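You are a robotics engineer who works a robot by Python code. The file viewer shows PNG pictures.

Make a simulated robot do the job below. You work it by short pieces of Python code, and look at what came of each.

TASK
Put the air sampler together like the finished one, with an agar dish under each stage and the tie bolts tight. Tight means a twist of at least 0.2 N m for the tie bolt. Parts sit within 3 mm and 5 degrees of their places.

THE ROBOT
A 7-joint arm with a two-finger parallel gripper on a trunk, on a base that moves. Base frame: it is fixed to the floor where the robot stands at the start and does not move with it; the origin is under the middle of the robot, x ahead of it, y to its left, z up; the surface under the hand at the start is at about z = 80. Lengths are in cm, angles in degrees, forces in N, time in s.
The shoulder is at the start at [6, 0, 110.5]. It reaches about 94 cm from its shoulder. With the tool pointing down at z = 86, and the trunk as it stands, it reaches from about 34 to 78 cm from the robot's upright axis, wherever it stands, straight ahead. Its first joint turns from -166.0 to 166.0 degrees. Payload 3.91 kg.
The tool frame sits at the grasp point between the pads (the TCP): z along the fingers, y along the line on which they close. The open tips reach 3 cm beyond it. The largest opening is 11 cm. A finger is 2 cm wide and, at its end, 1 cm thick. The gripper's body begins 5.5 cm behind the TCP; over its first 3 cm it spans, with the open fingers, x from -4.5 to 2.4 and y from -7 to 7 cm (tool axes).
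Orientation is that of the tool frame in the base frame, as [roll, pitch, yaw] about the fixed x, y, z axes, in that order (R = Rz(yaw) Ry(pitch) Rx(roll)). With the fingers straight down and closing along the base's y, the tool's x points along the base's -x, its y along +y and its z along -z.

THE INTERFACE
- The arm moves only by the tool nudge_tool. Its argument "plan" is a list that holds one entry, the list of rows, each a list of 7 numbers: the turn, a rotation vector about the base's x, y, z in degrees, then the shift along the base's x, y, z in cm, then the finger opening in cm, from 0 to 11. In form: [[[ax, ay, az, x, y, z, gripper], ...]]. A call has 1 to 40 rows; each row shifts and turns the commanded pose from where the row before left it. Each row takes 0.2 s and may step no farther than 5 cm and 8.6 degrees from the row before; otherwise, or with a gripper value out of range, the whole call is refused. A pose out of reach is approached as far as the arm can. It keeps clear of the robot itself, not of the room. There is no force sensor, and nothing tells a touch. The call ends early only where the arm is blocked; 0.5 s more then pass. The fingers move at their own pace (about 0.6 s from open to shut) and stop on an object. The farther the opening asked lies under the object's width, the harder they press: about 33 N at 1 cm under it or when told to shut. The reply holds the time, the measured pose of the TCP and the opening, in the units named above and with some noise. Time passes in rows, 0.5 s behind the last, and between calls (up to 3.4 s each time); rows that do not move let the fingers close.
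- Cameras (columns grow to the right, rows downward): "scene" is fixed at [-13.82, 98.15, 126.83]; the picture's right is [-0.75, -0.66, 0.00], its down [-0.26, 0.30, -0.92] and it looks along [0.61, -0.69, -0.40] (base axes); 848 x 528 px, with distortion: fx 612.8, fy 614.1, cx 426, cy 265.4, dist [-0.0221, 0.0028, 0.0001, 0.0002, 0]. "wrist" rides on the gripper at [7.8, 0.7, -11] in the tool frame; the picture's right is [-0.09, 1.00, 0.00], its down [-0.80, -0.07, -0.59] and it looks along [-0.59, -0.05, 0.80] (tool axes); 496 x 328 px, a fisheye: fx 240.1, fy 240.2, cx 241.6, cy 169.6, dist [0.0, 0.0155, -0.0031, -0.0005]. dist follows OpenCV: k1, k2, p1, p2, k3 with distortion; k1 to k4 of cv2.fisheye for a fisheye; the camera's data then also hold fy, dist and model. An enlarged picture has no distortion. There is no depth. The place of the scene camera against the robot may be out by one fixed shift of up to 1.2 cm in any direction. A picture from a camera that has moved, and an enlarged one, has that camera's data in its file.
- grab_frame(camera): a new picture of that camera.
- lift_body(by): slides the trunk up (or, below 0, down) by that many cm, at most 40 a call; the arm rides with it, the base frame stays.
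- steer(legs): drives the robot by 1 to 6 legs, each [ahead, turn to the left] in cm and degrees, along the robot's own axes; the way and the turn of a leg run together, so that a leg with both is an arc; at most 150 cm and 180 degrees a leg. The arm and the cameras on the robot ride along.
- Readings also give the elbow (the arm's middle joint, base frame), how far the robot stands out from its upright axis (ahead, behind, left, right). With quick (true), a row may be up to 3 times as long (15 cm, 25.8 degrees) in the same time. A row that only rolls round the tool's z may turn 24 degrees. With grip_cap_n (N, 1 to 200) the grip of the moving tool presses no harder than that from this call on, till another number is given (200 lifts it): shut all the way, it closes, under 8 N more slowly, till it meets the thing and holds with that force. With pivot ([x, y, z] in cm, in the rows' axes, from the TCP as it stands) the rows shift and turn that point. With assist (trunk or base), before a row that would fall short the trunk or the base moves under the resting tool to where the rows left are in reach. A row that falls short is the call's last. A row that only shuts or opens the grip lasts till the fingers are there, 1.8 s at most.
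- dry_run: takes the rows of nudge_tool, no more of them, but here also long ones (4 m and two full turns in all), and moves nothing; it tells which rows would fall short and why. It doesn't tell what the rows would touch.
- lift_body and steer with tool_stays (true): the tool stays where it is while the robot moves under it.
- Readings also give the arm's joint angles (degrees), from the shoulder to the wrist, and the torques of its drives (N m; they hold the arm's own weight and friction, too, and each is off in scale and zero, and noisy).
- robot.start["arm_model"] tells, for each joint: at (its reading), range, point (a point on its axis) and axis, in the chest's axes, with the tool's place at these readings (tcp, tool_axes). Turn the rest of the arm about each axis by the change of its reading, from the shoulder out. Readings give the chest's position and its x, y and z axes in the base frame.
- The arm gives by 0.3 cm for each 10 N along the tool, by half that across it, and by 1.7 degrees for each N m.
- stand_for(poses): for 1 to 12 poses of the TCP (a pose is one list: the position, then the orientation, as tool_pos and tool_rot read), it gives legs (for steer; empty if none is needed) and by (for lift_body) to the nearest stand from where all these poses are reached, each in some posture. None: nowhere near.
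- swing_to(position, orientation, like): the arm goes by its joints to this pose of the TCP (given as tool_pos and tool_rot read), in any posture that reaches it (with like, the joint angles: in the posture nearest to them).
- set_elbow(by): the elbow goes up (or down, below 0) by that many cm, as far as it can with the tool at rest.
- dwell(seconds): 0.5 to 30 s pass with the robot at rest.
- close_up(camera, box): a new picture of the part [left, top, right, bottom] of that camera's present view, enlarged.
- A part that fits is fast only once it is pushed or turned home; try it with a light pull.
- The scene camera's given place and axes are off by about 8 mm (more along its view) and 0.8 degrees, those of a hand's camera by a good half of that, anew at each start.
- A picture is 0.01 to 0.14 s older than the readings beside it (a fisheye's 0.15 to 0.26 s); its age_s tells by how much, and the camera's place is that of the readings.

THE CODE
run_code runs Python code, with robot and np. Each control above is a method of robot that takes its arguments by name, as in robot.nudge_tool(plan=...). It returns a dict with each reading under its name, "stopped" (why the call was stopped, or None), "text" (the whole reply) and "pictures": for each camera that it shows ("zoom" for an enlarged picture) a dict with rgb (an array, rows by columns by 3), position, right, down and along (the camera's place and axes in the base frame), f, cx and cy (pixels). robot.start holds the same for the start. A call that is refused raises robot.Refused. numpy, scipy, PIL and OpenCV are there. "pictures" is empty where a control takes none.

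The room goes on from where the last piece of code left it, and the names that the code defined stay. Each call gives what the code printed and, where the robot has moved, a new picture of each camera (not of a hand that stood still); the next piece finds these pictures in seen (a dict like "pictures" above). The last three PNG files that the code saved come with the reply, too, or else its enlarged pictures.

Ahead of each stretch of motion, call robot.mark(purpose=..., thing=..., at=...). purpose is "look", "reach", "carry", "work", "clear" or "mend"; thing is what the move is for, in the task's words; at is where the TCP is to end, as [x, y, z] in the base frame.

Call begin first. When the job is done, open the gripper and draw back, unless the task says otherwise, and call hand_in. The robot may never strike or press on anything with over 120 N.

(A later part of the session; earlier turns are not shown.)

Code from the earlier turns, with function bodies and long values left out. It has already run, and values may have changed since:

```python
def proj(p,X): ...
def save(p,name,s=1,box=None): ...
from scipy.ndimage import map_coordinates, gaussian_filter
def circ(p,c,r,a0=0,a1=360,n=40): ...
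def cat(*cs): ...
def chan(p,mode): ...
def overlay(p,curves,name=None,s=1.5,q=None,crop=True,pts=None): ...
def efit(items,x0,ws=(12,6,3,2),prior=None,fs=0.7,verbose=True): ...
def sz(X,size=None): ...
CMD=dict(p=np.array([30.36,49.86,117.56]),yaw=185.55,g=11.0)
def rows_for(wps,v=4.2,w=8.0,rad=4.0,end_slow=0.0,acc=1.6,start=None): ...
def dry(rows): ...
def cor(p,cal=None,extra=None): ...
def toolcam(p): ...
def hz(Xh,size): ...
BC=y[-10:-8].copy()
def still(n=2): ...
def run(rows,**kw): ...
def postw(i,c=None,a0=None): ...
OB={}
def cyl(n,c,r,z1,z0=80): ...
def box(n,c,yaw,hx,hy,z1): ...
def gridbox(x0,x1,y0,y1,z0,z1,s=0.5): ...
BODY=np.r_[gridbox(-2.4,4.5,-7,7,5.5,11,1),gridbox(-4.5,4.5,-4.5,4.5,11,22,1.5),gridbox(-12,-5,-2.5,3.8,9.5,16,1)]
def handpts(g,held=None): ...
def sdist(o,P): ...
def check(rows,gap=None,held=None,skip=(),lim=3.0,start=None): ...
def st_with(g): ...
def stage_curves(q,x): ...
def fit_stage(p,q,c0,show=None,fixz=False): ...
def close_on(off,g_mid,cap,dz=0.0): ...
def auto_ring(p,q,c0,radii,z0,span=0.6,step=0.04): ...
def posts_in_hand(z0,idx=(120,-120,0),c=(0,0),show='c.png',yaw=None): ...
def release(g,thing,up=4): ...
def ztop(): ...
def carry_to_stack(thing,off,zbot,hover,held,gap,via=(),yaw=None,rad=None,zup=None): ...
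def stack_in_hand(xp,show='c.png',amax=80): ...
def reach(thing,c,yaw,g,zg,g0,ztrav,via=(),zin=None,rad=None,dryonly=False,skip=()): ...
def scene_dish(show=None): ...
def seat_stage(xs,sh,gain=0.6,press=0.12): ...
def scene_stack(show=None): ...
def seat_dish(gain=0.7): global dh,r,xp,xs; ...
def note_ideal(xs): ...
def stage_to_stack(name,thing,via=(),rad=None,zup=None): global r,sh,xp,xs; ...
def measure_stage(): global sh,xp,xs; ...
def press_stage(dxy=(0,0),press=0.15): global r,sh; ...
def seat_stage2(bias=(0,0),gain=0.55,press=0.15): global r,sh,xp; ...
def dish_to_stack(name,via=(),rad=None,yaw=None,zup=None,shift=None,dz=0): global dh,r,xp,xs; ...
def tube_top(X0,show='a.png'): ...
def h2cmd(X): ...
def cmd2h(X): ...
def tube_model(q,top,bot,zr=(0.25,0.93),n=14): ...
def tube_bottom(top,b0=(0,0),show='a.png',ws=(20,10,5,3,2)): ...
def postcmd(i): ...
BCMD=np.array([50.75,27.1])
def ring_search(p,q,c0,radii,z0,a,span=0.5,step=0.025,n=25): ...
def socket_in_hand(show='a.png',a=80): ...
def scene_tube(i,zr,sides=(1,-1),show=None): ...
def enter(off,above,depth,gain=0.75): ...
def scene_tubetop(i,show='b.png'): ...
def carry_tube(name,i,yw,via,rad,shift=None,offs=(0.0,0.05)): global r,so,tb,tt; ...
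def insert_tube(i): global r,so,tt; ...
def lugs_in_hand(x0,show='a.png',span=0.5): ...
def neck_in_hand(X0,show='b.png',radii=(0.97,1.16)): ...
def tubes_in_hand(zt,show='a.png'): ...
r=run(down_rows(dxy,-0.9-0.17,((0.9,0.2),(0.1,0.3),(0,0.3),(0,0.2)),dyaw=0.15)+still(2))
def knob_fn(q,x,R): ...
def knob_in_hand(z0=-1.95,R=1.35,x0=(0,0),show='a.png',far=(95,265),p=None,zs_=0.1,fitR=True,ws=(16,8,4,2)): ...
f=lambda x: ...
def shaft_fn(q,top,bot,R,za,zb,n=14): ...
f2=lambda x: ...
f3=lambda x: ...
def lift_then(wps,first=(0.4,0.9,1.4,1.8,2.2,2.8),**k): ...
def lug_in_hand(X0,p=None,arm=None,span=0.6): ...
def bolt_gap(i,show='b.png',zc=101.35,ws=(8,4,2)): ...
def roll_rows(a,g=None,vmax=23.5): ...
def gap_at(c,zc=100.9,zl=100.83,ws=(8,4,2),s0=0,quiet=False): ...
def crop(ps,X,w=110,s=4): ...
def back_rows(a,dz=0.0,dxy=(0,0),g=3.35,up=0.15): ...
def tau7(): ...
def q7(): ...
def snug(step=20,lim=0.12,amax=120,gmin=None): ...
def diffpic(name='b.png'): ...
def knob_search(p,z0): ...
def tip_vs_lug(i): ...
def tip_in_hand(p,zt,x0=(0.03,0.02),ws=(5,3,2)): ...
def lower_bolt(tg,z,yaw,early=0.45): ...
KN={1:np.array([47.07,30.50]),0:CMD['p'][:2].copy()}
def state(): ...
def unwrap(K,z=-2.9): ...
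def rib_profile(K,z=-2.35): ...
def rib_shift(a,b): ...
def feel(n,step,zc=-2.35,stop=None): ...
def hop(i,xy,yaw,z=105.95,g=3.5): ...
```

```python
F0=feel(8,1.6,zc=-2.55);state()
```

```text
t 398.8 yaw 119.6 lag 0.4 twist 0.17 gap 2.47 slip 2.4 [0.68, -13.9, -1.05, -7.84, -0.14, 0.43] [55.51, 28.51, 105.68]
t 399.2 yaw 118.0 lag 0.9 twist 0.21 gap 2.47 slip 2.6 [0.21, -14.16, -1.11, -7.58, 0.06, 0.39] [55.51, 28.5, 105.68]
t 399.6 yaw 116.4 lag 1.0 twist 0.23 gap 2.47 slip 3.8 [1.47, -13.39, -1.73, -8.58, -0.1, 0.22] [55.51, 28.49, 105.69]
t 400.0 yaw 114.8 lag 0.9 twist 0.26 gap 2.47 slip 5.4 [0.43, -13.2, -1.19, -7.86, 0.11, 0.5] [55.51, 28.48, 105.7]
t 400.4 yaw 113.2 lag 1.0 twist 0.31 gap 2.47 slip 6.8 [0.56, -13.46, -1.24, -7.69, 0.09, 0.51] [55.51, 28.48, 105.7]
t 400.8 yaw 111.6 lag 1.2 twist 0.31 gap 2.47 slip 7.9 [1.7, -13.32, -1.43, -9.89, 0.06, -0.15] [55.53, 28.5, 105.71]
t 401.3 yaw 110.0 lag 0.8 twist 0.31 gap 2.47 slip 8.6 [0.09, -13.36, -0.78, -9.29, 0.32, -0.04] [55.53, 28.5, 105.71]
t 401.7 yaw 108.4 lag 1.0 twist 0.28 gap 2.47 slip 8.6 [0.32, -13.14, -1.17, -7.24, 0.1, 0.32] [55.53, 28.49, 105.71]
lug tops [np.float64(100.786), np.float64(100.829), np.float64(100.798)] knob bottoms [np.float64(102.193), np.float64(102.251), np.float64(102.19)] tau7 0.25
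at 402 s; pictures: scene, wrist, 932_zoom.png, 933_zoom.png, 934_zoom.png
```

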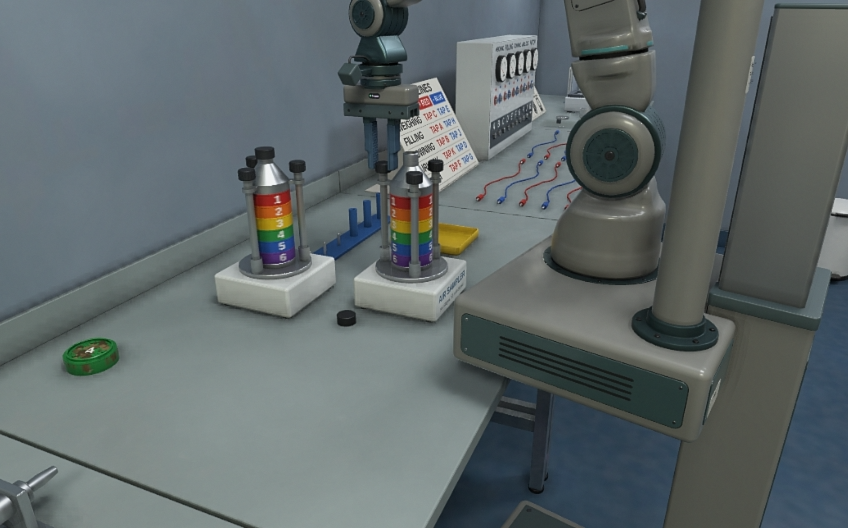

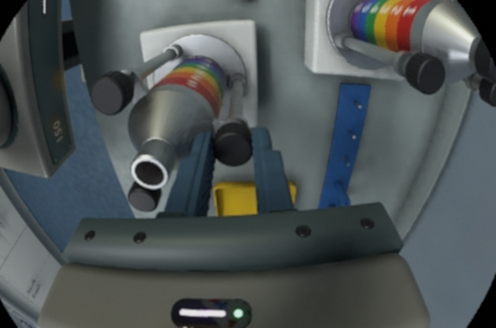

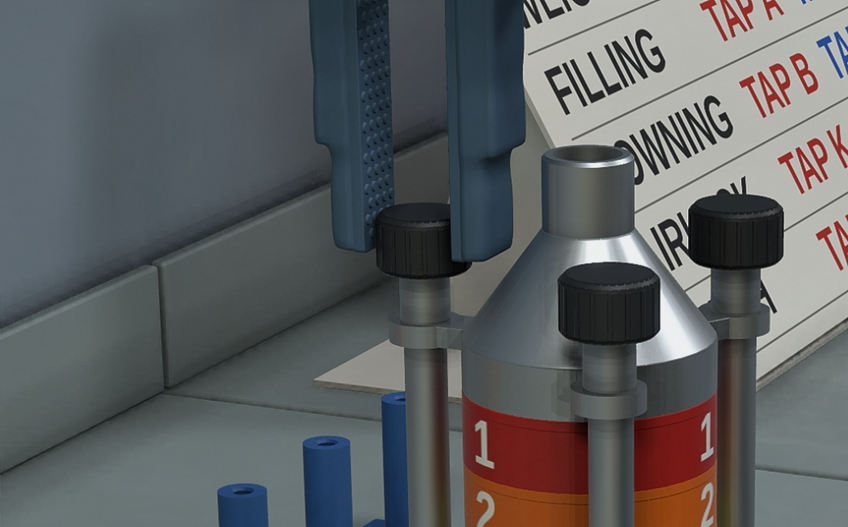

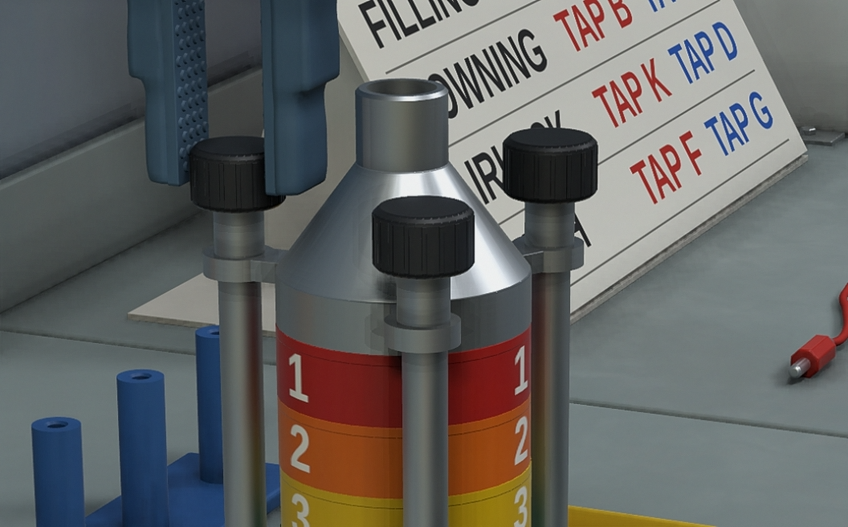

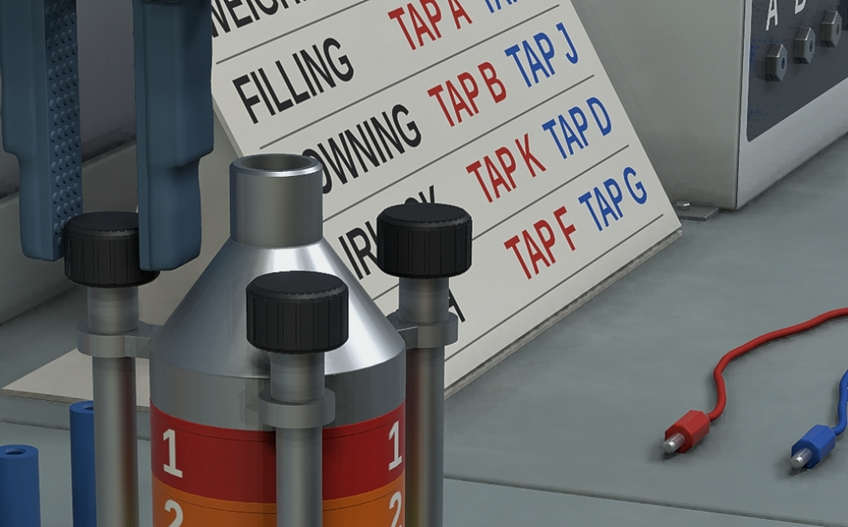

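```python
p0=CMD['p'].copy();y0=CMD['yaw'];xy=KN[1];m=(p0[:2]+xy)/2;m=m+(m-BCMD[:2])/np.linalg.norm(m-BCMD[:2])*1.5
st=st_with(3.1)
rows=rows_for([(p0[0],p0[1],108.6,y0+12,3.4),(m[0],m[1],111.0,(y0+350)/2,3.7),(xy[0],xy[1],108.6,338,3.7),(xy[0],xy[1],105.95,350,3.7)],start=st,rad=[1.0,2.5,1.0],w=22.5,v=1.6,acc=0.9)
check(rows,start=st,lim=1.5);print(len(rows));print(np.round(rows,1))
```

```text
clearance {'knob0': (0.12, 0), 'knob1': (0.3, 13), 'cone7': (0.49, 0), 'neck': (0.51, 3), 'cone8': (0.55, 0), 'cone6': (0.6, 0), 'cone9': (0.73, 0), 'cone5': (0.82, 0), 'cone10': (0.9, 1), 'cone11': (1.04, 1), 'cone4': (1.07, 0), 'cone12': (1.23, 1), 'cone3': (1.32, 0)}
15
[[ 0.   0.   1.9  0.   0.   0.4  3.1]
 [ 0.   0.   5.3  0.   0.   1.3  3.3]
 [ 0.   0.  15.9 -0.4  0.2  1.3  3.4]
 [ 0.   0.  21.4 -0.8  0.5  0.5  3.5]
 [ 0.   0.  21.4 -0.8  0.5  0.5  3.5]
 [ 0.   0.  21.4 -0.8  0.4  0.4  3.6]
 [ 0.   0.  21.4 -0.8  0.3  0.2  3.6]
 [ 0.   0.  21.4 -0.8  0.2  0.   3.7]
 [ 0.   0.  21.4 -0.8  0.1 -0.2  3.7]
 [ 0.   0.  21.4 -0.9 -0.1 -0.4  3.7]
 [ 0.   0.  21.4 -0.9 -0.1 -0.5  3.7]
 [ 0.   0.  21.4 -0.9 -0.1 -0.5  3.7]
 [ 0.   0.  17.8 -0.6 -0.1 -1.2  3.7]
 [ 0.   0.   5.7 -0.  -0.  -1.3  3.7]
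 [ 0.   0.   2.   0.   0.  -0.4  3.7]]
at 402 s; pictures: none, as the robot has not moved
```

```python
rows=rows_for([(p0[0],p0[1],109.6,y0+16,3.4),(m[0],m[1],111.3,(y0+350)/2,3.7),(xy[0],xy[1],109.6,332,3.7),(xy[0],xy[1],105.95,350,3.7)],start=st,rad=[1.0,2.5,1.0],w=23,v=1.7,acc=0.9)
check(rows,start=st,lim=1.5);print(len(rows))
release(3.1,'tie bolt',4)
robot.mark(purpose='reach',thing='tie bolt',at=[*KN[1],105.95])
run(rows+still(2),quick=True)
p=hz([0,0,-2.3],5);z0=103.8-r['tool_pos'][2];k=knob_in_hand(z0=z0,R=1.3,x0=knob_search(p,z0),p=p,ws=(6,4,2));state()
```

```text
clearance {'knob0': (0.12, 0), 'knob1': (0.3, 13), 'cone7': (0.5, 0), 'cone8': (0.56, 0), 'neck': (0.56, 1), 'cone6': (0.61, 0), 'cone9': (0.74, 0), 'cone5': (0.83, 0), 'cone10': (0.92, 0), 'cone11': (1.06, 1), 'cone4': (1.08, 0), 'cone12': (1.25, 1), 'cone3': (1.33, 0)}
15
stopped None t 402.6 pos [55.43, 28.54, 105.65] rot [-179.8, -0.2, 108.7] gap 3.16 q [-11.6, 8.6, -8.5, 125.0, 2.0, 47.0, 78.7] tau [0.07, -11.25, -0.18, -7.11, 0.08, 0.04, -0.04] chest [12.78, 21.95, 110.5] base [12.61, 22.02, 5.6]
  cmd [ 55.44  28.77 105.77] 108.4 meas-cmd [-0.01 -0.23 -0.12] 0.3 rows 1
stopped None t 406.1 pos [47.12, 30.25, 105.86] rot [-179.8, 0.2, -9.7] gap 3.64 q [-15.6, -2.3, -5.9, 137.7, 0.0, 44.6, -154.9] tau [-0.01, -7.36, 0.07, -7.1, 0.06, 0.08, 0.0] chest [12.77, 21.95, 110.5] base [12.61, 22.02, 5.6]
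  cmd [ 47.07  30.5  105.95] 350.0 meas-cmd [ 0.05 -0.25 -0.09] 0.3 rows 17
fit [(0.45, 29, 36), (0.44, 21, 26)]
knob [ 0.075 -0.074 -2.064  1.292]
lug tops [np.float64(100.787), np.float64(100.829), np.float64(100.797)] knob bottoms [np.float64(102.193), np.float64(102.254), np.float64(102.194)] tau7 0.0
at 406 s; pictures: scene, wrist, a.png
```

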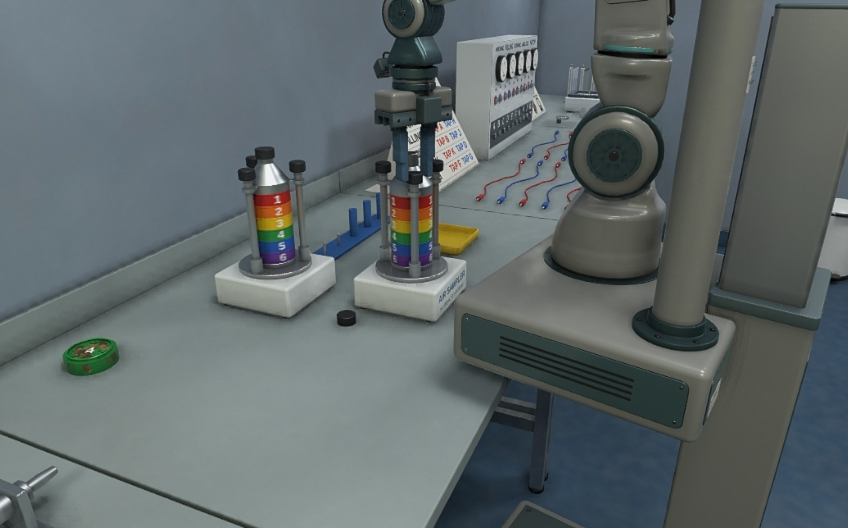

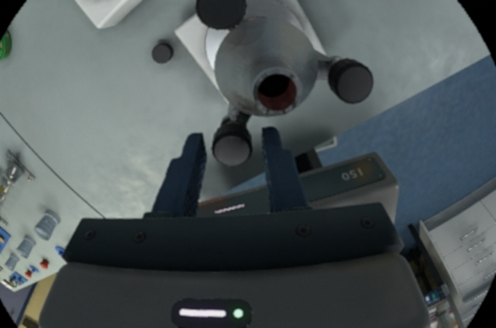

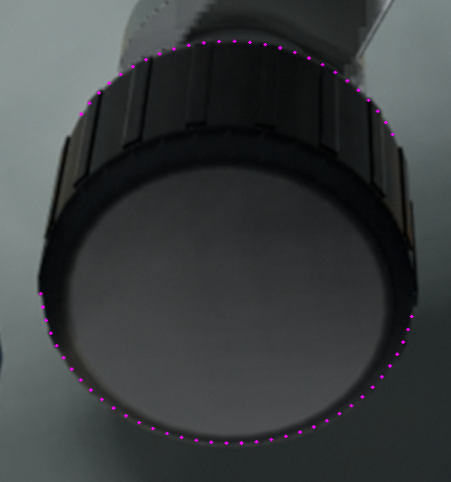

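```python
robot.mark(purpose='work',thing='tie bolt',at=[*KN[1],105.9])
run([[0,0,0,0,0.03,0,3.1],[0,0,0,0,0,0,0]])
run([[0,0,-a,0,0,0,0] for a in (12,23,23,23,23,23,20,15,11)]+[[0,0,-a,0,0,-0.03,0] for a in (8,5)]);state()
F1=feel(22,2.2,zc=-2.8,stop=lambda o:(len(o)>=6 and np.mean([a[3] for a in o[-6:]])>0.29) or o[-1][5]>6);state();save(sz([*postw(1),103.5]),'b.png')
```

```text
stopped None t 407.1 pos [47.03, 30.42, 105.79] rot [-179.7, 0.1, -9.7] gap 2.44 q [-15.7, -2.3, -5.9, 137.7, 0.1, 44.6, -154.9] tau [0.85, -7.98, -0.77, -6.41, -0.16, 0.18, -0.12] chest [12.77, 21.97, 110.5] base [12.61, 22.02, 5.6]
  cmd [ 47.07  30.53 105.95] 350.0 meas-cmd [-0.04 -0.11 -0.16] 0.3 rows 2
stopped None t 409.9 pos [47.17, 30.4, 105.91] rot [-180.0, -0.2, 164.4] gap 2.43 q [-8.7, -2.2, 1.2, 137.7, 0.3, 44.7, 31.0] tau [0.82, -8.46, -0.57, -8.19, -0.1, -0.39, 0.03] chest [12.61, 21.89, 110.63] base [12.61, 22.02, 5.6]
  cmd [ 47.07  30.53 105.89] 164.0 meas-cmd [ 0.1  -0.13  0.02] 0.4 rows 11
lug tops [np.float64(100.776), np.float64(100.792), np.float64(100.785)] knob bottoms [np.float64(102.191), np.float64(102.211), np.float64(102.191)] tau7 0.03
t 410.3 yaw 161.8 lag 0.9 twist 0.19 gap 2.43 slip 0.2 [1.0, -8.07, -0.57, -8.0, -0.19, -0.24] [47.16, 30.4, 105.91]
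t 410.7 yaw 159.6 lag 0.6 twist 0.30 gap 2.43 slip 0.4 [0.69, -7.32, -0.14, -8.89, -0.09, -0.63] [47.17, 30.4, 105.91]
t 411.3 yaw 157.4 lag 0.7 twist 0.19 gap 2.44 slip 1.1 [0.92, -8.42, -0.53, -7.77, 0.23, -0.66] [47.18, 30.4, 105.91]
t 411.9 yaw 155.2 lag 0.8 twist 0.26 gap 2.44 slip 1.1 [1.21, -7.33, -0.93, -8.21, 0.02, -0.31] [47.17, 30.39, 105.91]
t 412.3 yaw 153.0 lag 0.7 twist 0.24 gap 2.44 slip 1.2 [1.24, -8.2, -0.68, -7.78, -0.12, -0.37] [47.18, 30.39, 105.91]
t 412.8 yaw 150.8 lag 0.6 twist 0.04 gap 2.44 slip 1.9 [1.17, -7.3, -1.25, -6.82, -0.13, 0.03] [47.17, 30.4, 105.91]
t 413.4 yaw 148.6 lag 0.6 twist 0.29 gap 2.44 slip 2.0 [1.22, -7.18, -0.8, -7.68, -0.38, -0.08] [47.18, 30.39, 105.91]
t 413.9 yaw 146.4 lag 0.8 twist 0.18 gap 2.44 slip 3.0 [1.3, -8.32, -1.03, -7.55, 0.11, -0.47] [47.19, 30.38, 105.91]
t 414.4 yaw 144.2 lag 0.7 twist 0.26 gap 2.44 slip 3.6 [0.73, -7.33, -0.51, -7.56, -0.19, -0.18] [47.18, 30.38, 105.9]
t 415.0 yaw 142.0 lag 0.7 twist 0.25 gap 2.48 slip 3.9 [1.6, -7.01, -0.83, -7.82, -0.1, -0.15] [47.19, 30.38, 105.9]
t 415.4 yaw 139.8 lag 0.7 twist 0.20 gap 2.48 slip 4.2 [1.46, -7.26, -0.64, -7.81, -0.04, -0.26] [47.2, 30.37, 105.9]
t 415.8 yaw 137.6 lag 0.7 twist 0.32 gap 2.48 slip 4.5 [0.44, -7.3, -0.29, -7.05, 0.05, 0.08] [47.2, 30.36, 105.9]
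t 416.3 yaw 135.4 lag 0.9 twist 0.17 gap 2.49 slip 4.9 [1.34, -7.33, -0.52, -7.48, 0.06, -0.11] [47.15, 30.18, 105.7]
t 416.7 yaw 133.2 lag 1.1 twist 0.18 gap 2.48 slip 6.5 [0.77, -7.71, -0.09, -7.0, 0.25, -0.03] [47.15, 30.17, 105.7]
lug tops [np.float64(100.775), np.float64(100.781), np.float64(100.78)] knob bottoms [np.float64(102.191), np.float64(102.2), np.float64(102.191)] tau7 0.15
at 417 s; pictures: scene, wrist, b.png
```

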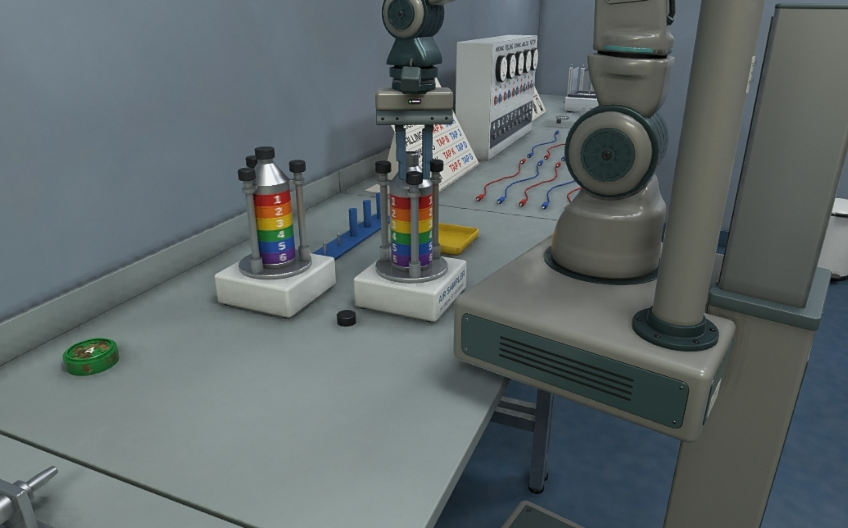

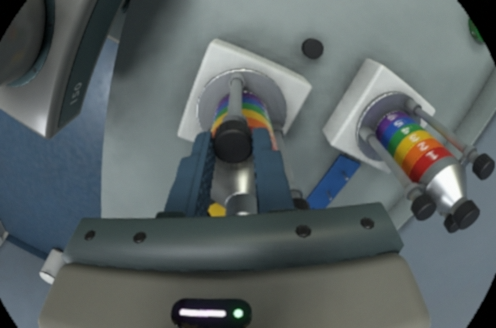

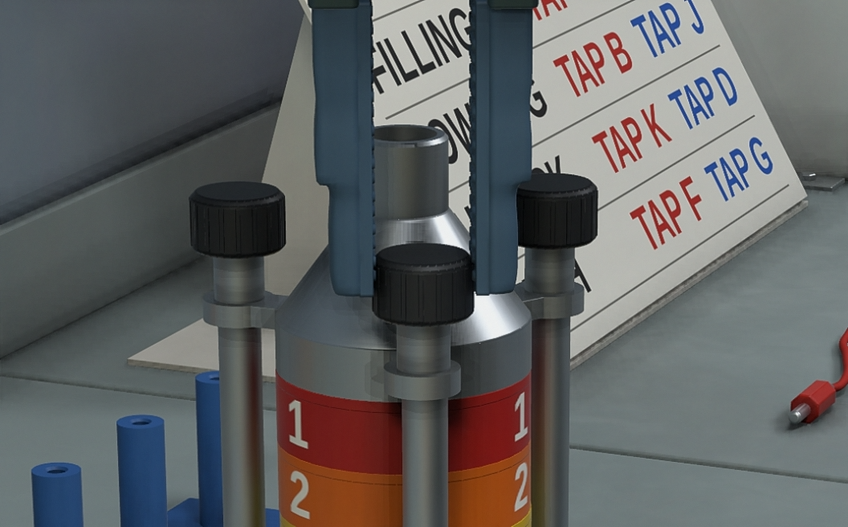

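```python
F1=feel(24,1.7,zc=-2.65,stop=lambda o:(len(o)>=5 and np.mean([a[3] for a in o[-5:]])>0.29));state();save(sz([*postw(1),103.5]),'b.png')
```

```text
t 417.2 yaw 131.5 lag 0.6 twist 0.21 gap 2.48 slip 0.8 [0.87, -7.77, -0.05, -6.93, 0.3, -0.03] [47.15, 30.17, 105.7]
t 418.1 yaw 129.8 lag 0.6 twist 0.21 gap 2.48 slip 3.1 [0.13, -8.32, -0.28, -7.9, 0.21, -0.04] [47.14, 30.18, 105.7]
t 418.6 yaw 128.1 lag 0.8 twist 0.08 gap 2.48 slip 3.1 [0.12, -9.06, 0.4, -9.62, 0.46, -0.47] [47.14, 30.18, 105.71]
t 419.0 yaw 126.4 lag 0.7 twist 0.16 gap 2.41 slip 4.4 [0.39, -8.82, 0.04, -7.93, 0.44, -0.07] [47.15, 30.14, 105.71]
t 419.4 yaw 124.7 lag 0.8 twist 0.12 gap 2.45 slip 6.2 [0.43, -8.03, 0.25, -8.28, 0.15, 0.01] [47.15, 30.15, 105.72]
t 419.8 yaw 123.0 lag 0.7 twist 0.13 gap 2.45 slip 8.2 [0.31, -8.56, 0.42, -9.04, 0.43, -0.39] [47.15, 30.15, 105.72]
t 420.2 yaw 121.3 lag 0.9 twist 0.27 gap 2.45 slip 10.1 [-0.87, -8.72, 0.82, -8.59, 0.66, -0.35] [47.14, 30.17, 105.73]
t 420.7 yaw 119.6 lag 0.9 twist 0.26 gap 2.46 slip 11.2 [0.19, -8.82, 0.34, -8.88, 0.47, -0.45] [47.14, 30.18, 105.73]
t 421.3 yaw 117.9 lag 0.7 twist 0.25 gap 2.45 slip 12.0 [0.55, -8.78, -0.18, -7.71, 0.35, -0.1] [47.13, 30.17, 105.73]
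t 421.7 yaw 116.2 lag 1.0 twist 0.18 gap 2.43 slip 12.4 [0.6, -9.04, 0.33, -7.83, 0.43, -0.18] [47.13, 30.17, 105.73]
t 422.1 yaw 114.5 lag 1.0 twist 0.27 gap 2.43 slip 12.4 [0.33, -8.91, 0.24, -8.92, 0.43, -0.37] [47.13, 30.17, 105.73]
t 422.6 yaw 112.8 lag 0.9 twist 0.31 gap 2.43 slip 12.5 [0.34, -8.29, 0.05, -8.13, 0.36, -0.01] [47.13, 30.17, 105.73]
t 423.1 yaw 111.1 lag 0.9 twist 0.26 gap 2.43 slip 12.5 [0.72, -8.73, 0.01, -7.98, 0.36, -0.06] [47.12, 30.17, 105.73]
t 423.6 yaw 109.4 lag 0.6 twist 0.29 gap 2.43 slip 12.6 [0.13, -8.46, 0.23, -9.32, 0.46, -0.42] [47.12, 30.18, 105.74]
t 424.0 yaw 107.7 lag 0.9 twist 0.18 gap 2.43 slip 12.9 [0.14, -8.15, 0.44, -9.22, 0.53, -0.42] [47.12, 30.18, 105.74]
t 424.4 yaw 106.0 lag 1.2 twist 0.27 gap 2.43 slip 13.0 [0.31, -8.14, 0.32, -9.17, 0.53, -0.42] [47.12, 30.19, 105.74]
t 424.8 yaw 104.3 lag 0.9 twist 0.26 gap 2.45 slip 13.1 [0.67, -8.47, -0.44, -9.41, 0.39, -0.79] [47.11, 30.17, 105.74]
t 425.2 yaw 102.6 lag 1.0 twist 0.31 gap 2.45 slip 13.6 [0.15, -8.55, 0.24, -9.2, 0.61, -0.41] [47.11, 30.18, 105.74]
t 425.6 yaw 100.9 lag 1.0 twist 0.25 gap 2.45 slip 13.8 [0.48, -8.29, 0.48, -9.29, 0.55, -0.36] [47.11, 30.18, 105.74]
t 426.0 yaw 99.2 lag 1.1 twist 0.32 gap 2.45 slip 13.9 [0.09, -8.1, 0.19, -9.04, 0.6, -0.38] [47.11, 30.18, 105.74]
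t 426.4 yaw 97.5 lag 1.0 twist 0.26 gap 2.45 slip 14.0 [0.08, -8.22, 0.52, -9.33, 0.62, -0.41] [47.11, 30.19, 105.74]
t 427.0 yaw 95.8 lag 1.0 twist 0.30 gap 2.45 slip 14.4 [-0.47, -8.72, 0.5, -9.01, 0.52, -0.6] [47.1, 30.19, 105.74]
lug tops [np.float64(100.776), np.float64(100.775), np.float64(100.774)] knob bottoms [np.float64(102.191), np.float64(102.197), np.float64(102.189)] tau7 0.27
at 427 s; pictures: scene, wrist, b.png
```

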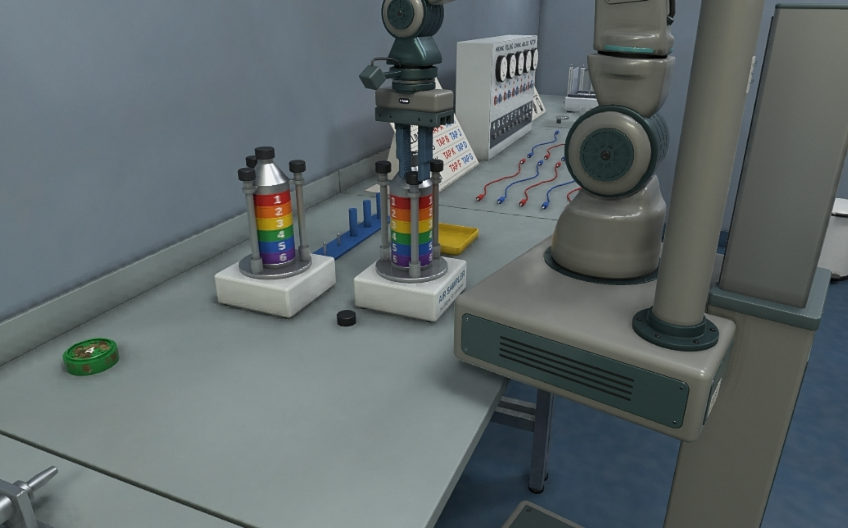

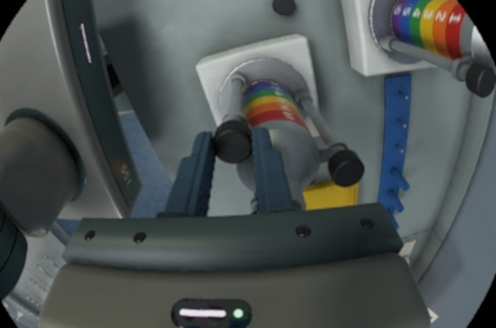

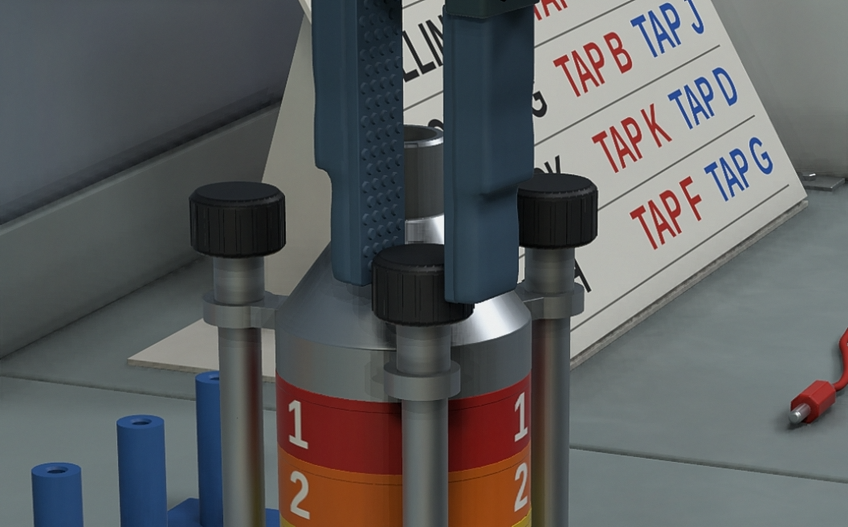

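```python
F1=feel(9,1.5,zc=-2.65,stop=lambda o:o[-1][5]>2.0);state()
# plan the cap pick
print(OB['cap']);ps=sz([52.96,40.25,81]);qs=cor(ps)
overlay(ps,[circ(qs,[52.956,40.253,81.6],1.5,0,350,30),circ(qs,[52.956,40.253,80.1],1.53,-90,90,16)],'a.png',s=3)
```

```text
t 427.4 yaw 94.3 lag 1.1 twist 0.30 gap 2.45 slip 0.1 [0.13, -8.6, 0.54, -9.12, 0.62, -0.46] [47.1, 30.19, 105.74]
t 427.8 yaw 92.8 lag 1.1 twist 0.29 gap 2.45 slip 0.2 [-0.08, -8.13, 0.36, -9.21, 0.58, -0.45] [47.1, 30.19, 105.74]
t 428.3 yaw 91.3 lag 0.8 twist 0.31 gap 2.45 slip 0.5 [0.4, -9.13, 0.11, -8.01, 0.41, -0.24] [47.12, 30.26, 105.91]
t 428.7 yaw 89.8 lag 0.9 twist 0.31 gap 2.45 slip 0.6 [0.09, -9.14, 0.47, -8.96, 0.5, -0.44] [47.12, 30.27, 105.91]
t 429.3 yaw 88.3 lag 0.8 twist 0.30 gap 2.45 slip 0.9 [-0.51, -8.74, 0.58, -9.11, 0.47, -0.55] [47.11, 30.26, 105.91]
t 429.7 yaw 86.8 lag 1.0 twist 0.28 gap 2.45 slip 1.0 [0.26, -8.33, 0.5, -9.39, 0.6, -0.48] [47.11, 30.27, 105.91]
t 430.1 yaw 85.3 lag 1.0 twist 0.33 gap 2.45 slip 1.0 [0.28, -8.34, 0.39, -9.16, 0.56, -0.48] [47.11, 30.27, 105.91]
t 430.5 yaw 83.8 lag 1.0 twist 0.34 gap 2.45 slip 1.1 [0.38, -8.19, 0.37, -9.22, 0.58, -0.41] [47.11, 30.28, 105.91]
t 430.9 yaw 82.3 lag 1.2 twist 0.35 gap 2.45 slip 1.1 [0.92, -8.18, -0.81, -9.84, 0.39, -0.67] [47.11, 30.27, 105.91]
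lug tops [np.float64(100.774), np.float64(100.771), np.float64(100.775)] knob bottoms [np.float64(102.191), np.float64(102.194), np.float64(102.188)] tau7 0.32
('c', array([52.956, 40.253]), 1.55, 80, 81.6)
at 431 s; pictures: scene, wrist, a.png
```

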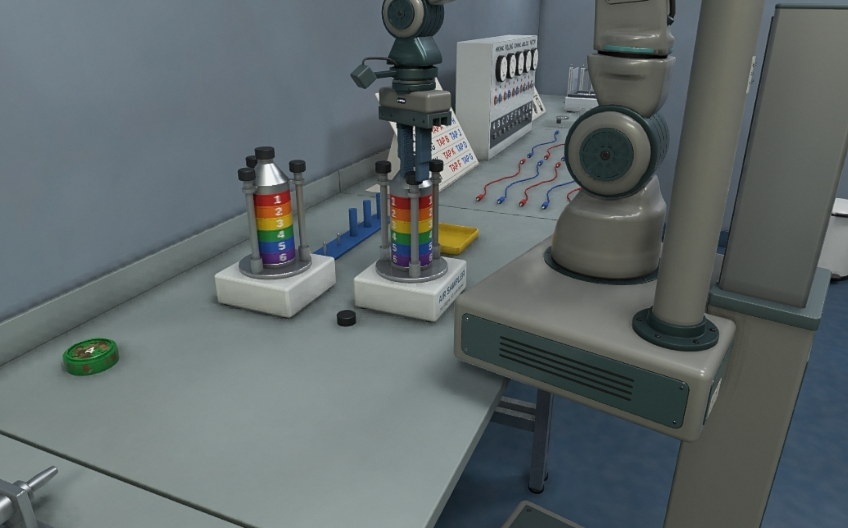

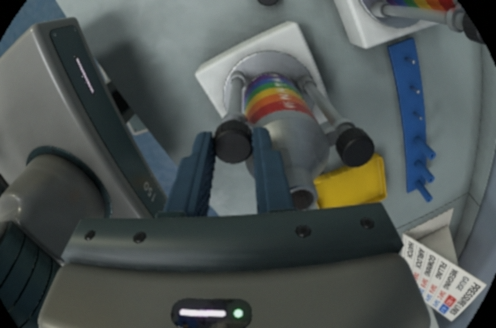

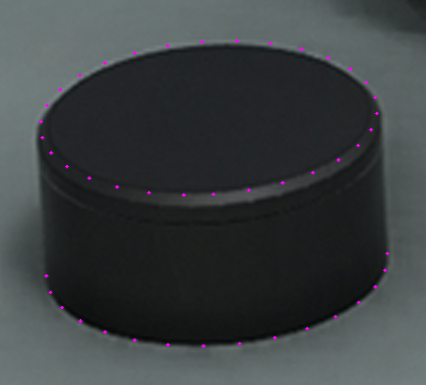

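```python
KN[2]=np.array([49.65,22.29])
p0=CMD['p'].copy();y0=CMD['yaw'];xy=KN[2];m=(p0[:2]+xy)/2;m=m+(m-BCMD[:2])/np.linalg.norm(m-BCMD[:2])*1.2
st=st_with(3.05)
rows=rows_for([(p0[0],p0[1],109.6,y0+2,3.4),(m[0],m[1],111.0,92,3.7),(xy[0],xy[1],109.6,98,3.7),(xy[0],xy[1],105.7,100,3.7)],start=st,rad=[1.0,2.5,1.0],v=2.2,acc=1.0)
check(rows,start=st,lim=1.2);print(len(rows))
release(3.05,'tie bolt',4)
robot.mark(purpose='reach',thing='tie bolt',at=[*KN[2],105.7])
run(rows+still(1))
robot.mark(purpose='work',thing='tie bolt',at=[*KN[2],105.7])
run([[0,0,0,0,0,0,0]])
F2=feel(12,1.5,zc=-2.65,stop=lambda o:(len(o)>=4 and np.mean([a[3] for a in o[-4:]])>0.295));state()
```

```text
clearance {'knob1': (0.19, 0), 'knob2': (0.47, 9), 'cone7': (0.59, 0), 'cone8': (0.6, 0), 'cone6': (0.73, 0), 'cone9': (0.74, 0), 'neck': (0.92, 0), 'cone10': (0.93, 0), 'cone5': (0.96, 0), 'cone4': (1.1, 9), 'cone11': (1.12, 1)}
10
stopped None t 432.2 pos [47.28, 30.36, 105.85] rot [-179.9, 0.0, 82.4] gap 3.07 q [-5.9, -2.1, 3.8, 137.6, 0.3, 44.7, 112.7] tau [0.26, -7.69, 0.0, -6.76, 0.05, 0.02, -0.05] chest [12.66, 21.88, 110.63] base [12.61, 22.02, 5.6]
  cmd [ 47.07  30.53 105.89] 82.3 meas-cmd [ 0.21 -0.17 -0.04] 0.1 rows 1
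stopped None t 434.4 pos [49.74, 21.92, 105.56] rot [-179.8, 0.1, 100.0] gap 3.65 q [-0.3, 0.3, -6.6, 135.4, -0.2, 44.6, 79.4] tau [-0.02, -9.17, -0.05, -6.76, 0.1, -0.01, -0.02] chest [12.63, 21.88, 110.63] base [12.61, 22.02, 5.6]
  cmd [ 49.65  22.29 105.7 ] 100.0 meas-cmd [ 0.09 -0.37 -0.14] 0.0 rows 11
stopped None t 435.0 pos [49.71, 21.95, 105.57] rot [-179.7, 0.1, 100.3] gap 2.45 q [-0.3, 0.2, -6.5, 135.4, -0.2, 44.6, 79.2] tau [0.16, -8.71, 0.11, -6.57, 0.1, -0.18, -0.12] chest [12.64, 21.88, 110.63] base [12.61, 22.02, 5.6]
  cmd [ 49.65  22.29 105.7 ] 100.0 meas-cmd [ 0.06 -0.34 -0.13] 0.3 rows 1
t 435.5 yaw 98.5 lag 1.2 twist 0.32 gap 2.45 slip -0.1 [0.21, -8.81, -0.19, -6.74, 0.38, 0.05] [49.7, 21.95, 105.57]
t 435.9 yaw 97.0 lag 1.1 twist 0.31 gap 2.45 slip 0.0 [0.49, -8.86, -0.44, -6.86, 0.36, 0.01] [49.7, 21.97, 105.57]
t 436.3 yaw 95.5 lag 1.1 twist 0.26 gap 2.45 slip 0.9 [0.42, -8.76, -0.19, -6.69, 0.31, 0.02] [49.61, 22.03, 105.59]
t 436.7 yaw 94.0 lag 1.1 twist 0.25 gap 2.46 slip 2.0 [0.18, -8.75, -0.36, -6.7, 0.28, 0.0] [49.61, 22.04, 105.59]
t 437.1 yaw 92.5 lag 1.0 twist 0.23 gap 2.46 slip 3.2 [0.22, -8.59, -0.4, -6.87, 0.22, 0.0] [49.61, 22.05, 105.59]
t 437.5 yaw 91.0 lag 0.9 twist 0.23 gap 2.45 slip 4.5 [0.27, -8.65, -0.12, -6.98, 0.22, 0.02] [49.61, 22.06, 105.59]
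t 437.9 yaw 89.5 lag 0.8 twist 0.20 gap 2.45 slip 5.8 [0.38, -8.7, -0.25, -6.84, 0.23, 0.01] [49.61, 22.08, 105.59]
t 438.3 yaw 88.0 lag 0.7 twist 0.14 gap 2.42 slip 7.0 [0.38, -8.66, -0.26, -6.51, 0.3, 0.04] [49.59, 22.07, 105.59]
t 438.8 yaw 86.5 lag 0.4 twist 0.07 gap 2.46 slip 8.6 [-0.21, -8.32, 0.14, -6.75, 0.19, 0.11] [49.6, 22.06, 105.59]
t 439.2 yaw 85.0 lag 0.7 twist 0.15 gap 2.46 slip 10.2 [1.21, -8.15, -0.86, -7.87, 0.08, -0.2] [49.61, 22.06, 105.59]
t 439.6 yaw 83.5 lag 0.7 twist 0.21 gap 2.46 slip 11.5 [0.97, -8.41, -0.61, -5.7, 0.16, 0.3] [49.6, 22.02, 105.59]
t 440.1 yaw 82.0 lag 0.8 twist 0.25 gap 2.46 slip 14.0 [0.65, -8.71, -0.1, -6.57, 0.24, 0.04] [49.59, 22.02, 105.59]
lug tops [np.float64(100.774), np.float64(100.768), np.float64(100.771)] knob bottoms [np.float64(102.191), np.float64(102.189), np.float64(102.187)] tau7 0.22
at 440 s; pictures: scene, wrist, 1084_zoom.png, 1085_zoom.png, 1086_zoom.png
```

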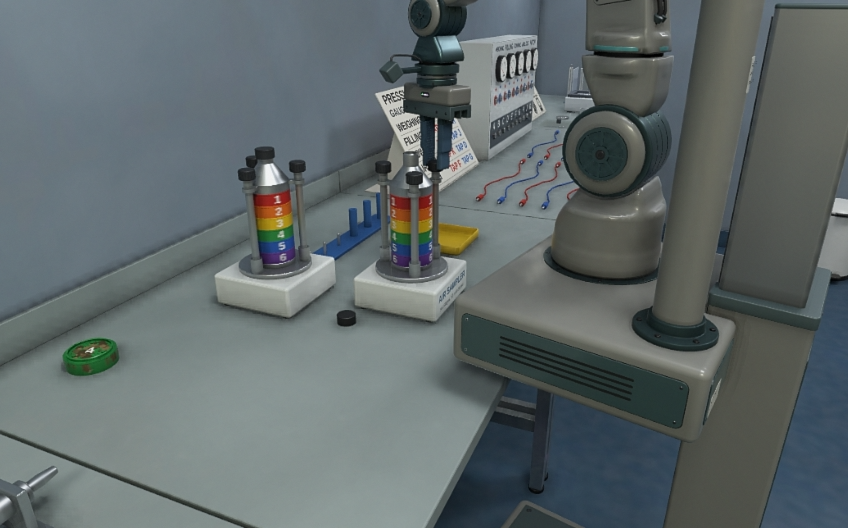

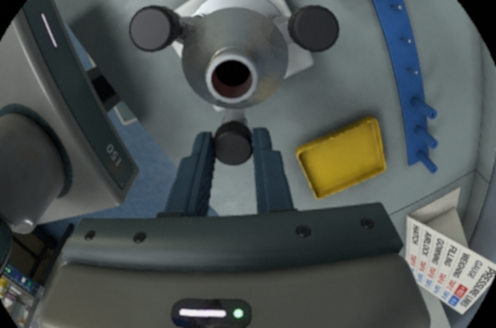

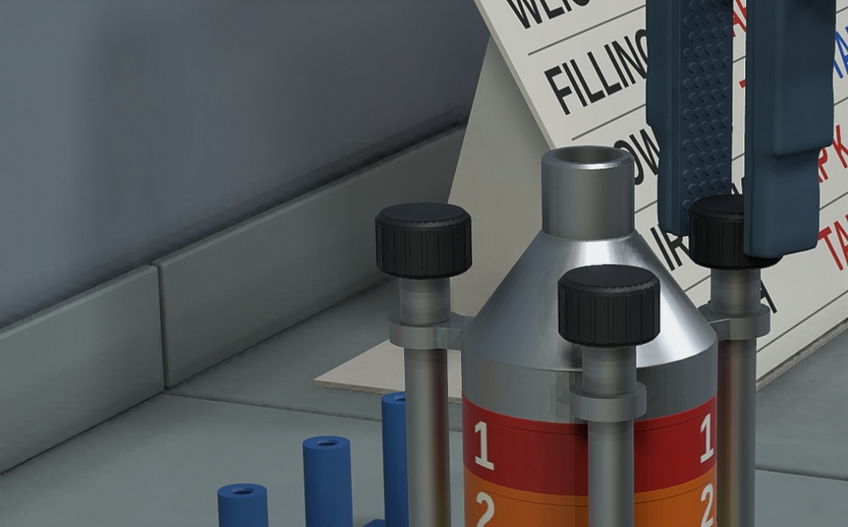

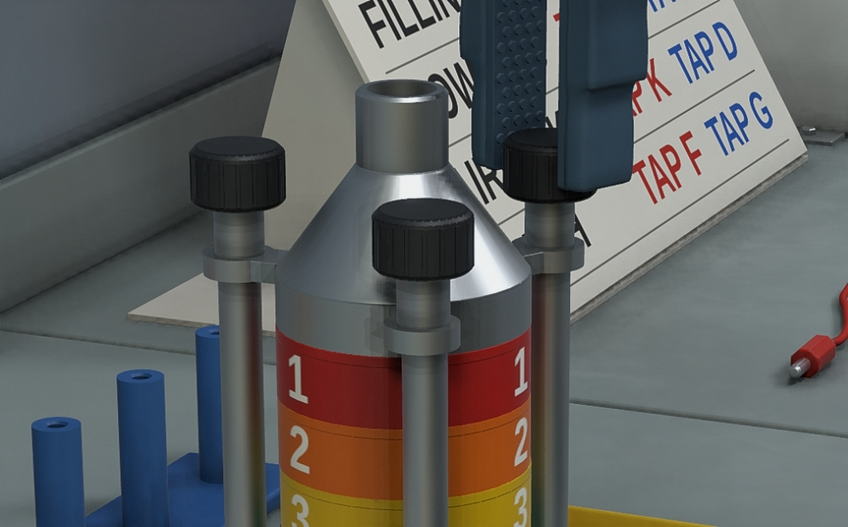

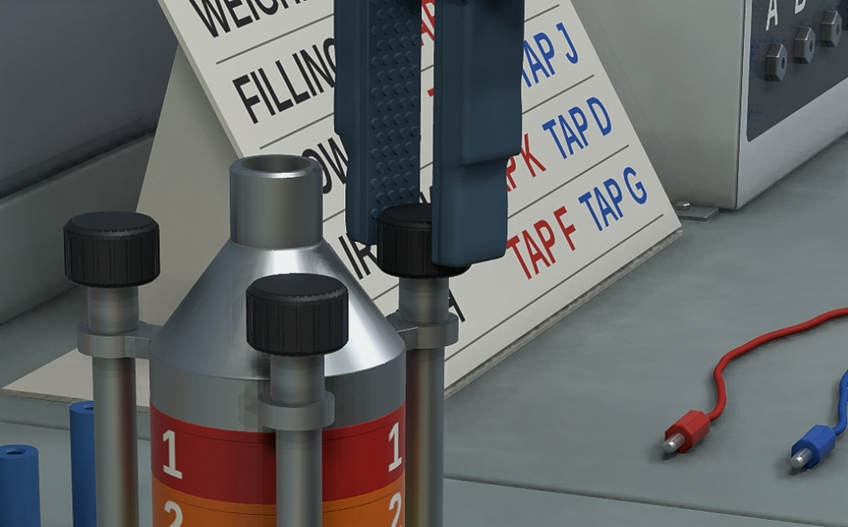

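```python
p0=CMD['p'].copy();y0=CMD['yaw'];st=st_with(3.4);cc=np.array([53.02,40.45])
rows=rows_for([(p0[0],p0[1],111.3,y0+2,3.6),(cc[0]-0.3,cc[1]+0.5,111.3,104,5.2),(cc[0],cc[1],92,108,5.2),(cc[0],cc[1],83.6,108,5.2)],start=st,rad=[2.0,4,3],end_slow=0.8)
check(rows,start=st,lim=6);print(len(rows));dry(rows);print(BODY.min(0),BODY.max(0))
```

```text
clearance {'knob2': (0.39, 0), 'cap': (0.93, 14), 'cone4': (1.71, 0), 'cone5': (1.71, 0), 'cone3': (1.77, 0), 'cone6': (1.77, 0), 'cone7': (1.87, 0), 'cone2': (1.88, 0), 'cone8': (2.02, 0), 'cone1': (2.03, 0), 'cone9': (2.2, 0), 'cone0': (2.21, 0), 'neck': (2.21, 2), 'lug2': (2.26, 0), 'cone10': (2.39, 0), 'knob1': (2.46, 11), 'cone11': (2.57, 0), 'cone12': (2.76, 0), 'plate': (2.78, 15), 'lug1': (2.79, 11), 'post1': (2.84, 15), 'tube2': (2.96, 0), 'tube1': (3.19, 11), 'stack': (3.23, 0), 'box': (3.4, 15), 'finb1': (3.66, 11), 'finbox': (3.66, 15), 'knob0': (4.4, 4), 'fin': (5.36, 15), 'lug0': (5.71, 0)}
16
every row is in reach
[-12.   -7.    5.5] [ 4.5  7.  22. ]
at 440 s; pictures: scene, wrist
```

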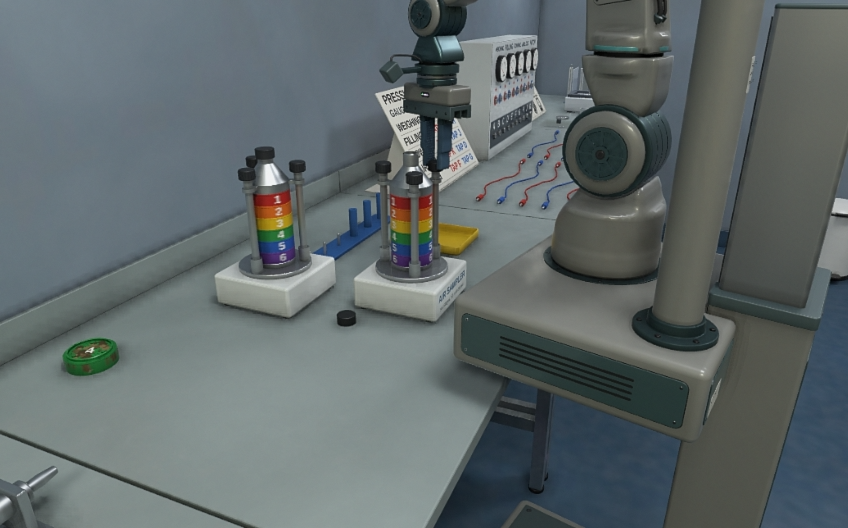

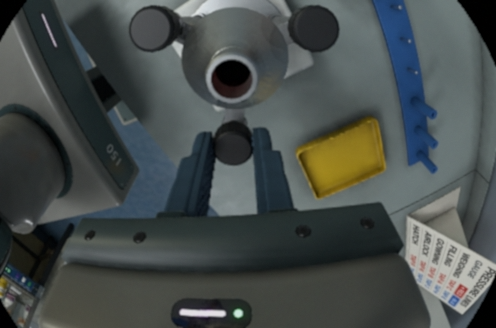

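```python
release(3.4,'tie bolt',5)
robot.mark(purpose='reach',thing='cap',at=[cc[0],cc[1],83.6])
run(rows+still(2))
def cap_in_hand(z0,x0=None,far=(95,265),show='a.png',R=1.5):
    p=hz([0,0,z0-0.3],5.5);q=toolcam(p)
    f=lambda x:[circ(q,[x[0],x[1],x[2]-0.12],x[3],far[0],far[1],36),circ(q,[x[0],x[1],x[2]-1.47],x[3],-60,60,26)]
    if x0 is None:
        A=chan(p,'gray')[...,0];gy,gx=np.gradient(A);best=(-1,);X,T=cat(*f([0,0,z0,R]))
        uv=proj(q,X);t=proj(q,X+0.01*T)-uv;t/=np.linalg.norm(t,axis=1)[:,None]
        for dx in np.arange(-0.7,0.71,0.03):
            for dy in np.arange(-0.7,0.71,0.03):
                uv=proj(q,X+[dx,dy,0]).T[::-1]
                sc=np.sqrt(np.abs(map_coordinates(gx,uv,order=1)*t[:,1]-map_coordinates(gy,uv,order=1)*t[:,0]).clip(0,10)).mean()
                if sc>best[0]: best=(sc,dx,dy)
        x0=best[1:]
    x=efit([(p,lambda x,j=j:(q,)+f(x)[j],'rgb') for j in (0,1)],[*x0,z0,R],ws=(8,4,2),prior=lambda x:[(x[2]-z0)*30])
    print('cap',x)
    if show: overlay(p,f(x),show,q=q)
    return x
kc=cap_in_hand(81.6-r['tool_pos'][2]);save(sz([52.96,40.25,82]),'b.png')
```

```text
stopped None t 440.6 pos [49.59, 22.02, 105.58] rot [-179.9, -0.2, 82.2] gap 3.46 q [-0.2, 0.1, -6.6, 135.6, 0.3, 44.4, 96.7] tau [0.18, -8.02, -0.18, -6.85, 0.07, 0.05, -0.01] chest [12.64, 21.88, 110.63] base [12.61, 22.02, 5.6]
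  cmd [ 49.65  22.29 105.7 ] 82.0 meas-cmd [-0.06 -0.27 -0.12] 0.2 rows 1
stopped None t 444.3 pos [53.17, 40.21, 83.44] rot [-179.8, -0.1, 108.4] gap 5.16 q [-19.4, 39.9, 2.6, 127.3, -7.0, 13.0, 105.4] tau [0.02, -18.39, 0.42, -2.9, 0.06, -0.04, -0.03] chest [12.64, 21.88, 110.63] base [12.61, 22.02, 5.6]
  cmd [53.02 40.45 83.6 ] 108.0 meas-cmd [ 0.15 -0.24 -0.16] 0.4 rows 18
fit [(0.41, 29, 36), (0.16, 26, 26)]
cap [-0.342 -0.03  -1.844  1.513]
at 444 s; pictures: scene, wrist, a.png, b.png
```

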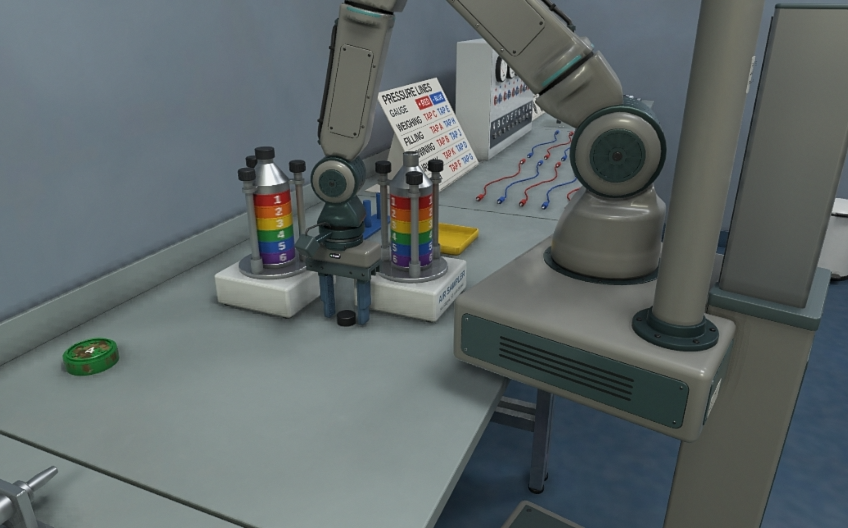

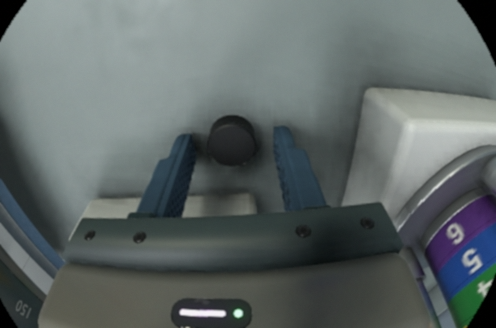

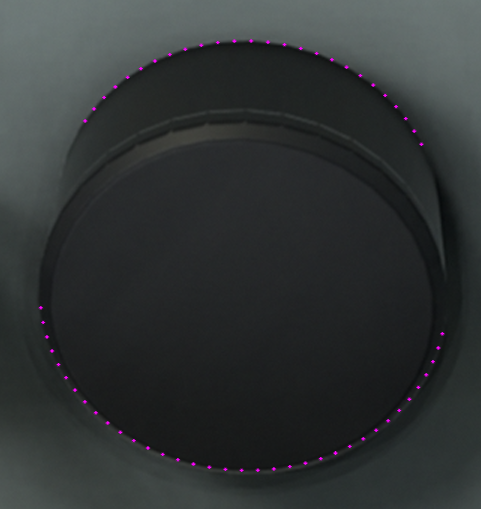

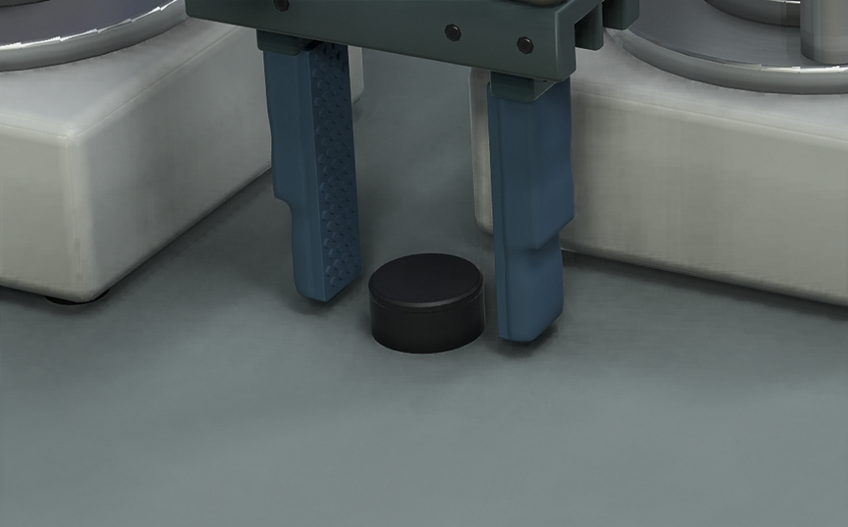

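```python
close_on(np.array([-0.29,-0.03]),4.0,30)
kc=cap_in_hand(81.6-r['tool_pos'][2],x0=(0,0),far=(135,225),show=None);ZCAP=kc[2]
assert 2.6<r['finger_gap']<3.15 and abs(kc[0])<0.25
OB.pop('cap',None);p0=CMD['p'].copy();NC=np.array([50.74,27.19])
rowsC=lift_then([(p0[0],p0[1]+0.0,113.0,CMD['yaw'],0),(NC[0],NC[1],113.0,112,0),(NC[0],NC[1],111.5,112,0)],first=(0.4,1.0,1.8,2.8),rad=[4,1.5],end_slow=0.5)
check(rowsC,gap=3.0,held=[(1.53,-3.35,-1.85)],lim=3.5);print(len(rowsC))
robot.mark(purpose='carry',thing='cap',at=[NC[0],NC[1],111.5])
run(rowsC+still(3))
save(hz([0,0,-4.5],6),'a.png',1.5);save(sz([*BC[:2],106.5]),'b.png',1.5)
```

```text
stopped None t 445.4 pos [52.86, 40.69, 83.52] rot [-179.8, -0.1, 108.4] gap 2.95 q [-20.0, 39.9, 2.5, 127.3, -6.8, 13.0, 105.7] tau [-0.05, -17.75, 0.11, -2.97, 0.01, -0.02, 0.0] chest [12.65, 21.89, 110.63] base [12.61, 22.02, 5.6]
  cmd [52.902 40.717 83.6  ] 108.0 meas-cmd [-0.042 -0.027 -0.08 ] 0.4 rows 2
fit [(0.2, 36, 36), (0.13, 25, 26)]
cap [-0.089  0.026 -1.92   1.52 ]
clearance {'neck': (2.35, 14), 'knob1': (2.7, 0), 'lug1': (3.03, 0), 'post1': (3.09, 0), 'plate': (3.11, 0), 'box': (3.38, 0), 'tube1': (3.43, 0)}
15
stopped None t 449.1 pos [50.79, 26.86, 111.6] rot [-179.7, -0.2, 112.1] gap 2.95 q [-4.1, -3.5, -1.7, 127.9, 0.0, 55.9, 75.8] tau [0.05, -8.34, 0.03, -8.14, 0.05, 0.09, -0.01] chest [12.76, 21.85, 110.61] base [12.61, 22.02, 5.6]
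  cmd [ 50.74  27.19 111.5 ] 112.0 meas-cmd [ 0.05 -0.33  0.1 ] 0.1 rows 18
at 449 s; pictures: scene, wrist, a.png, b.png
```

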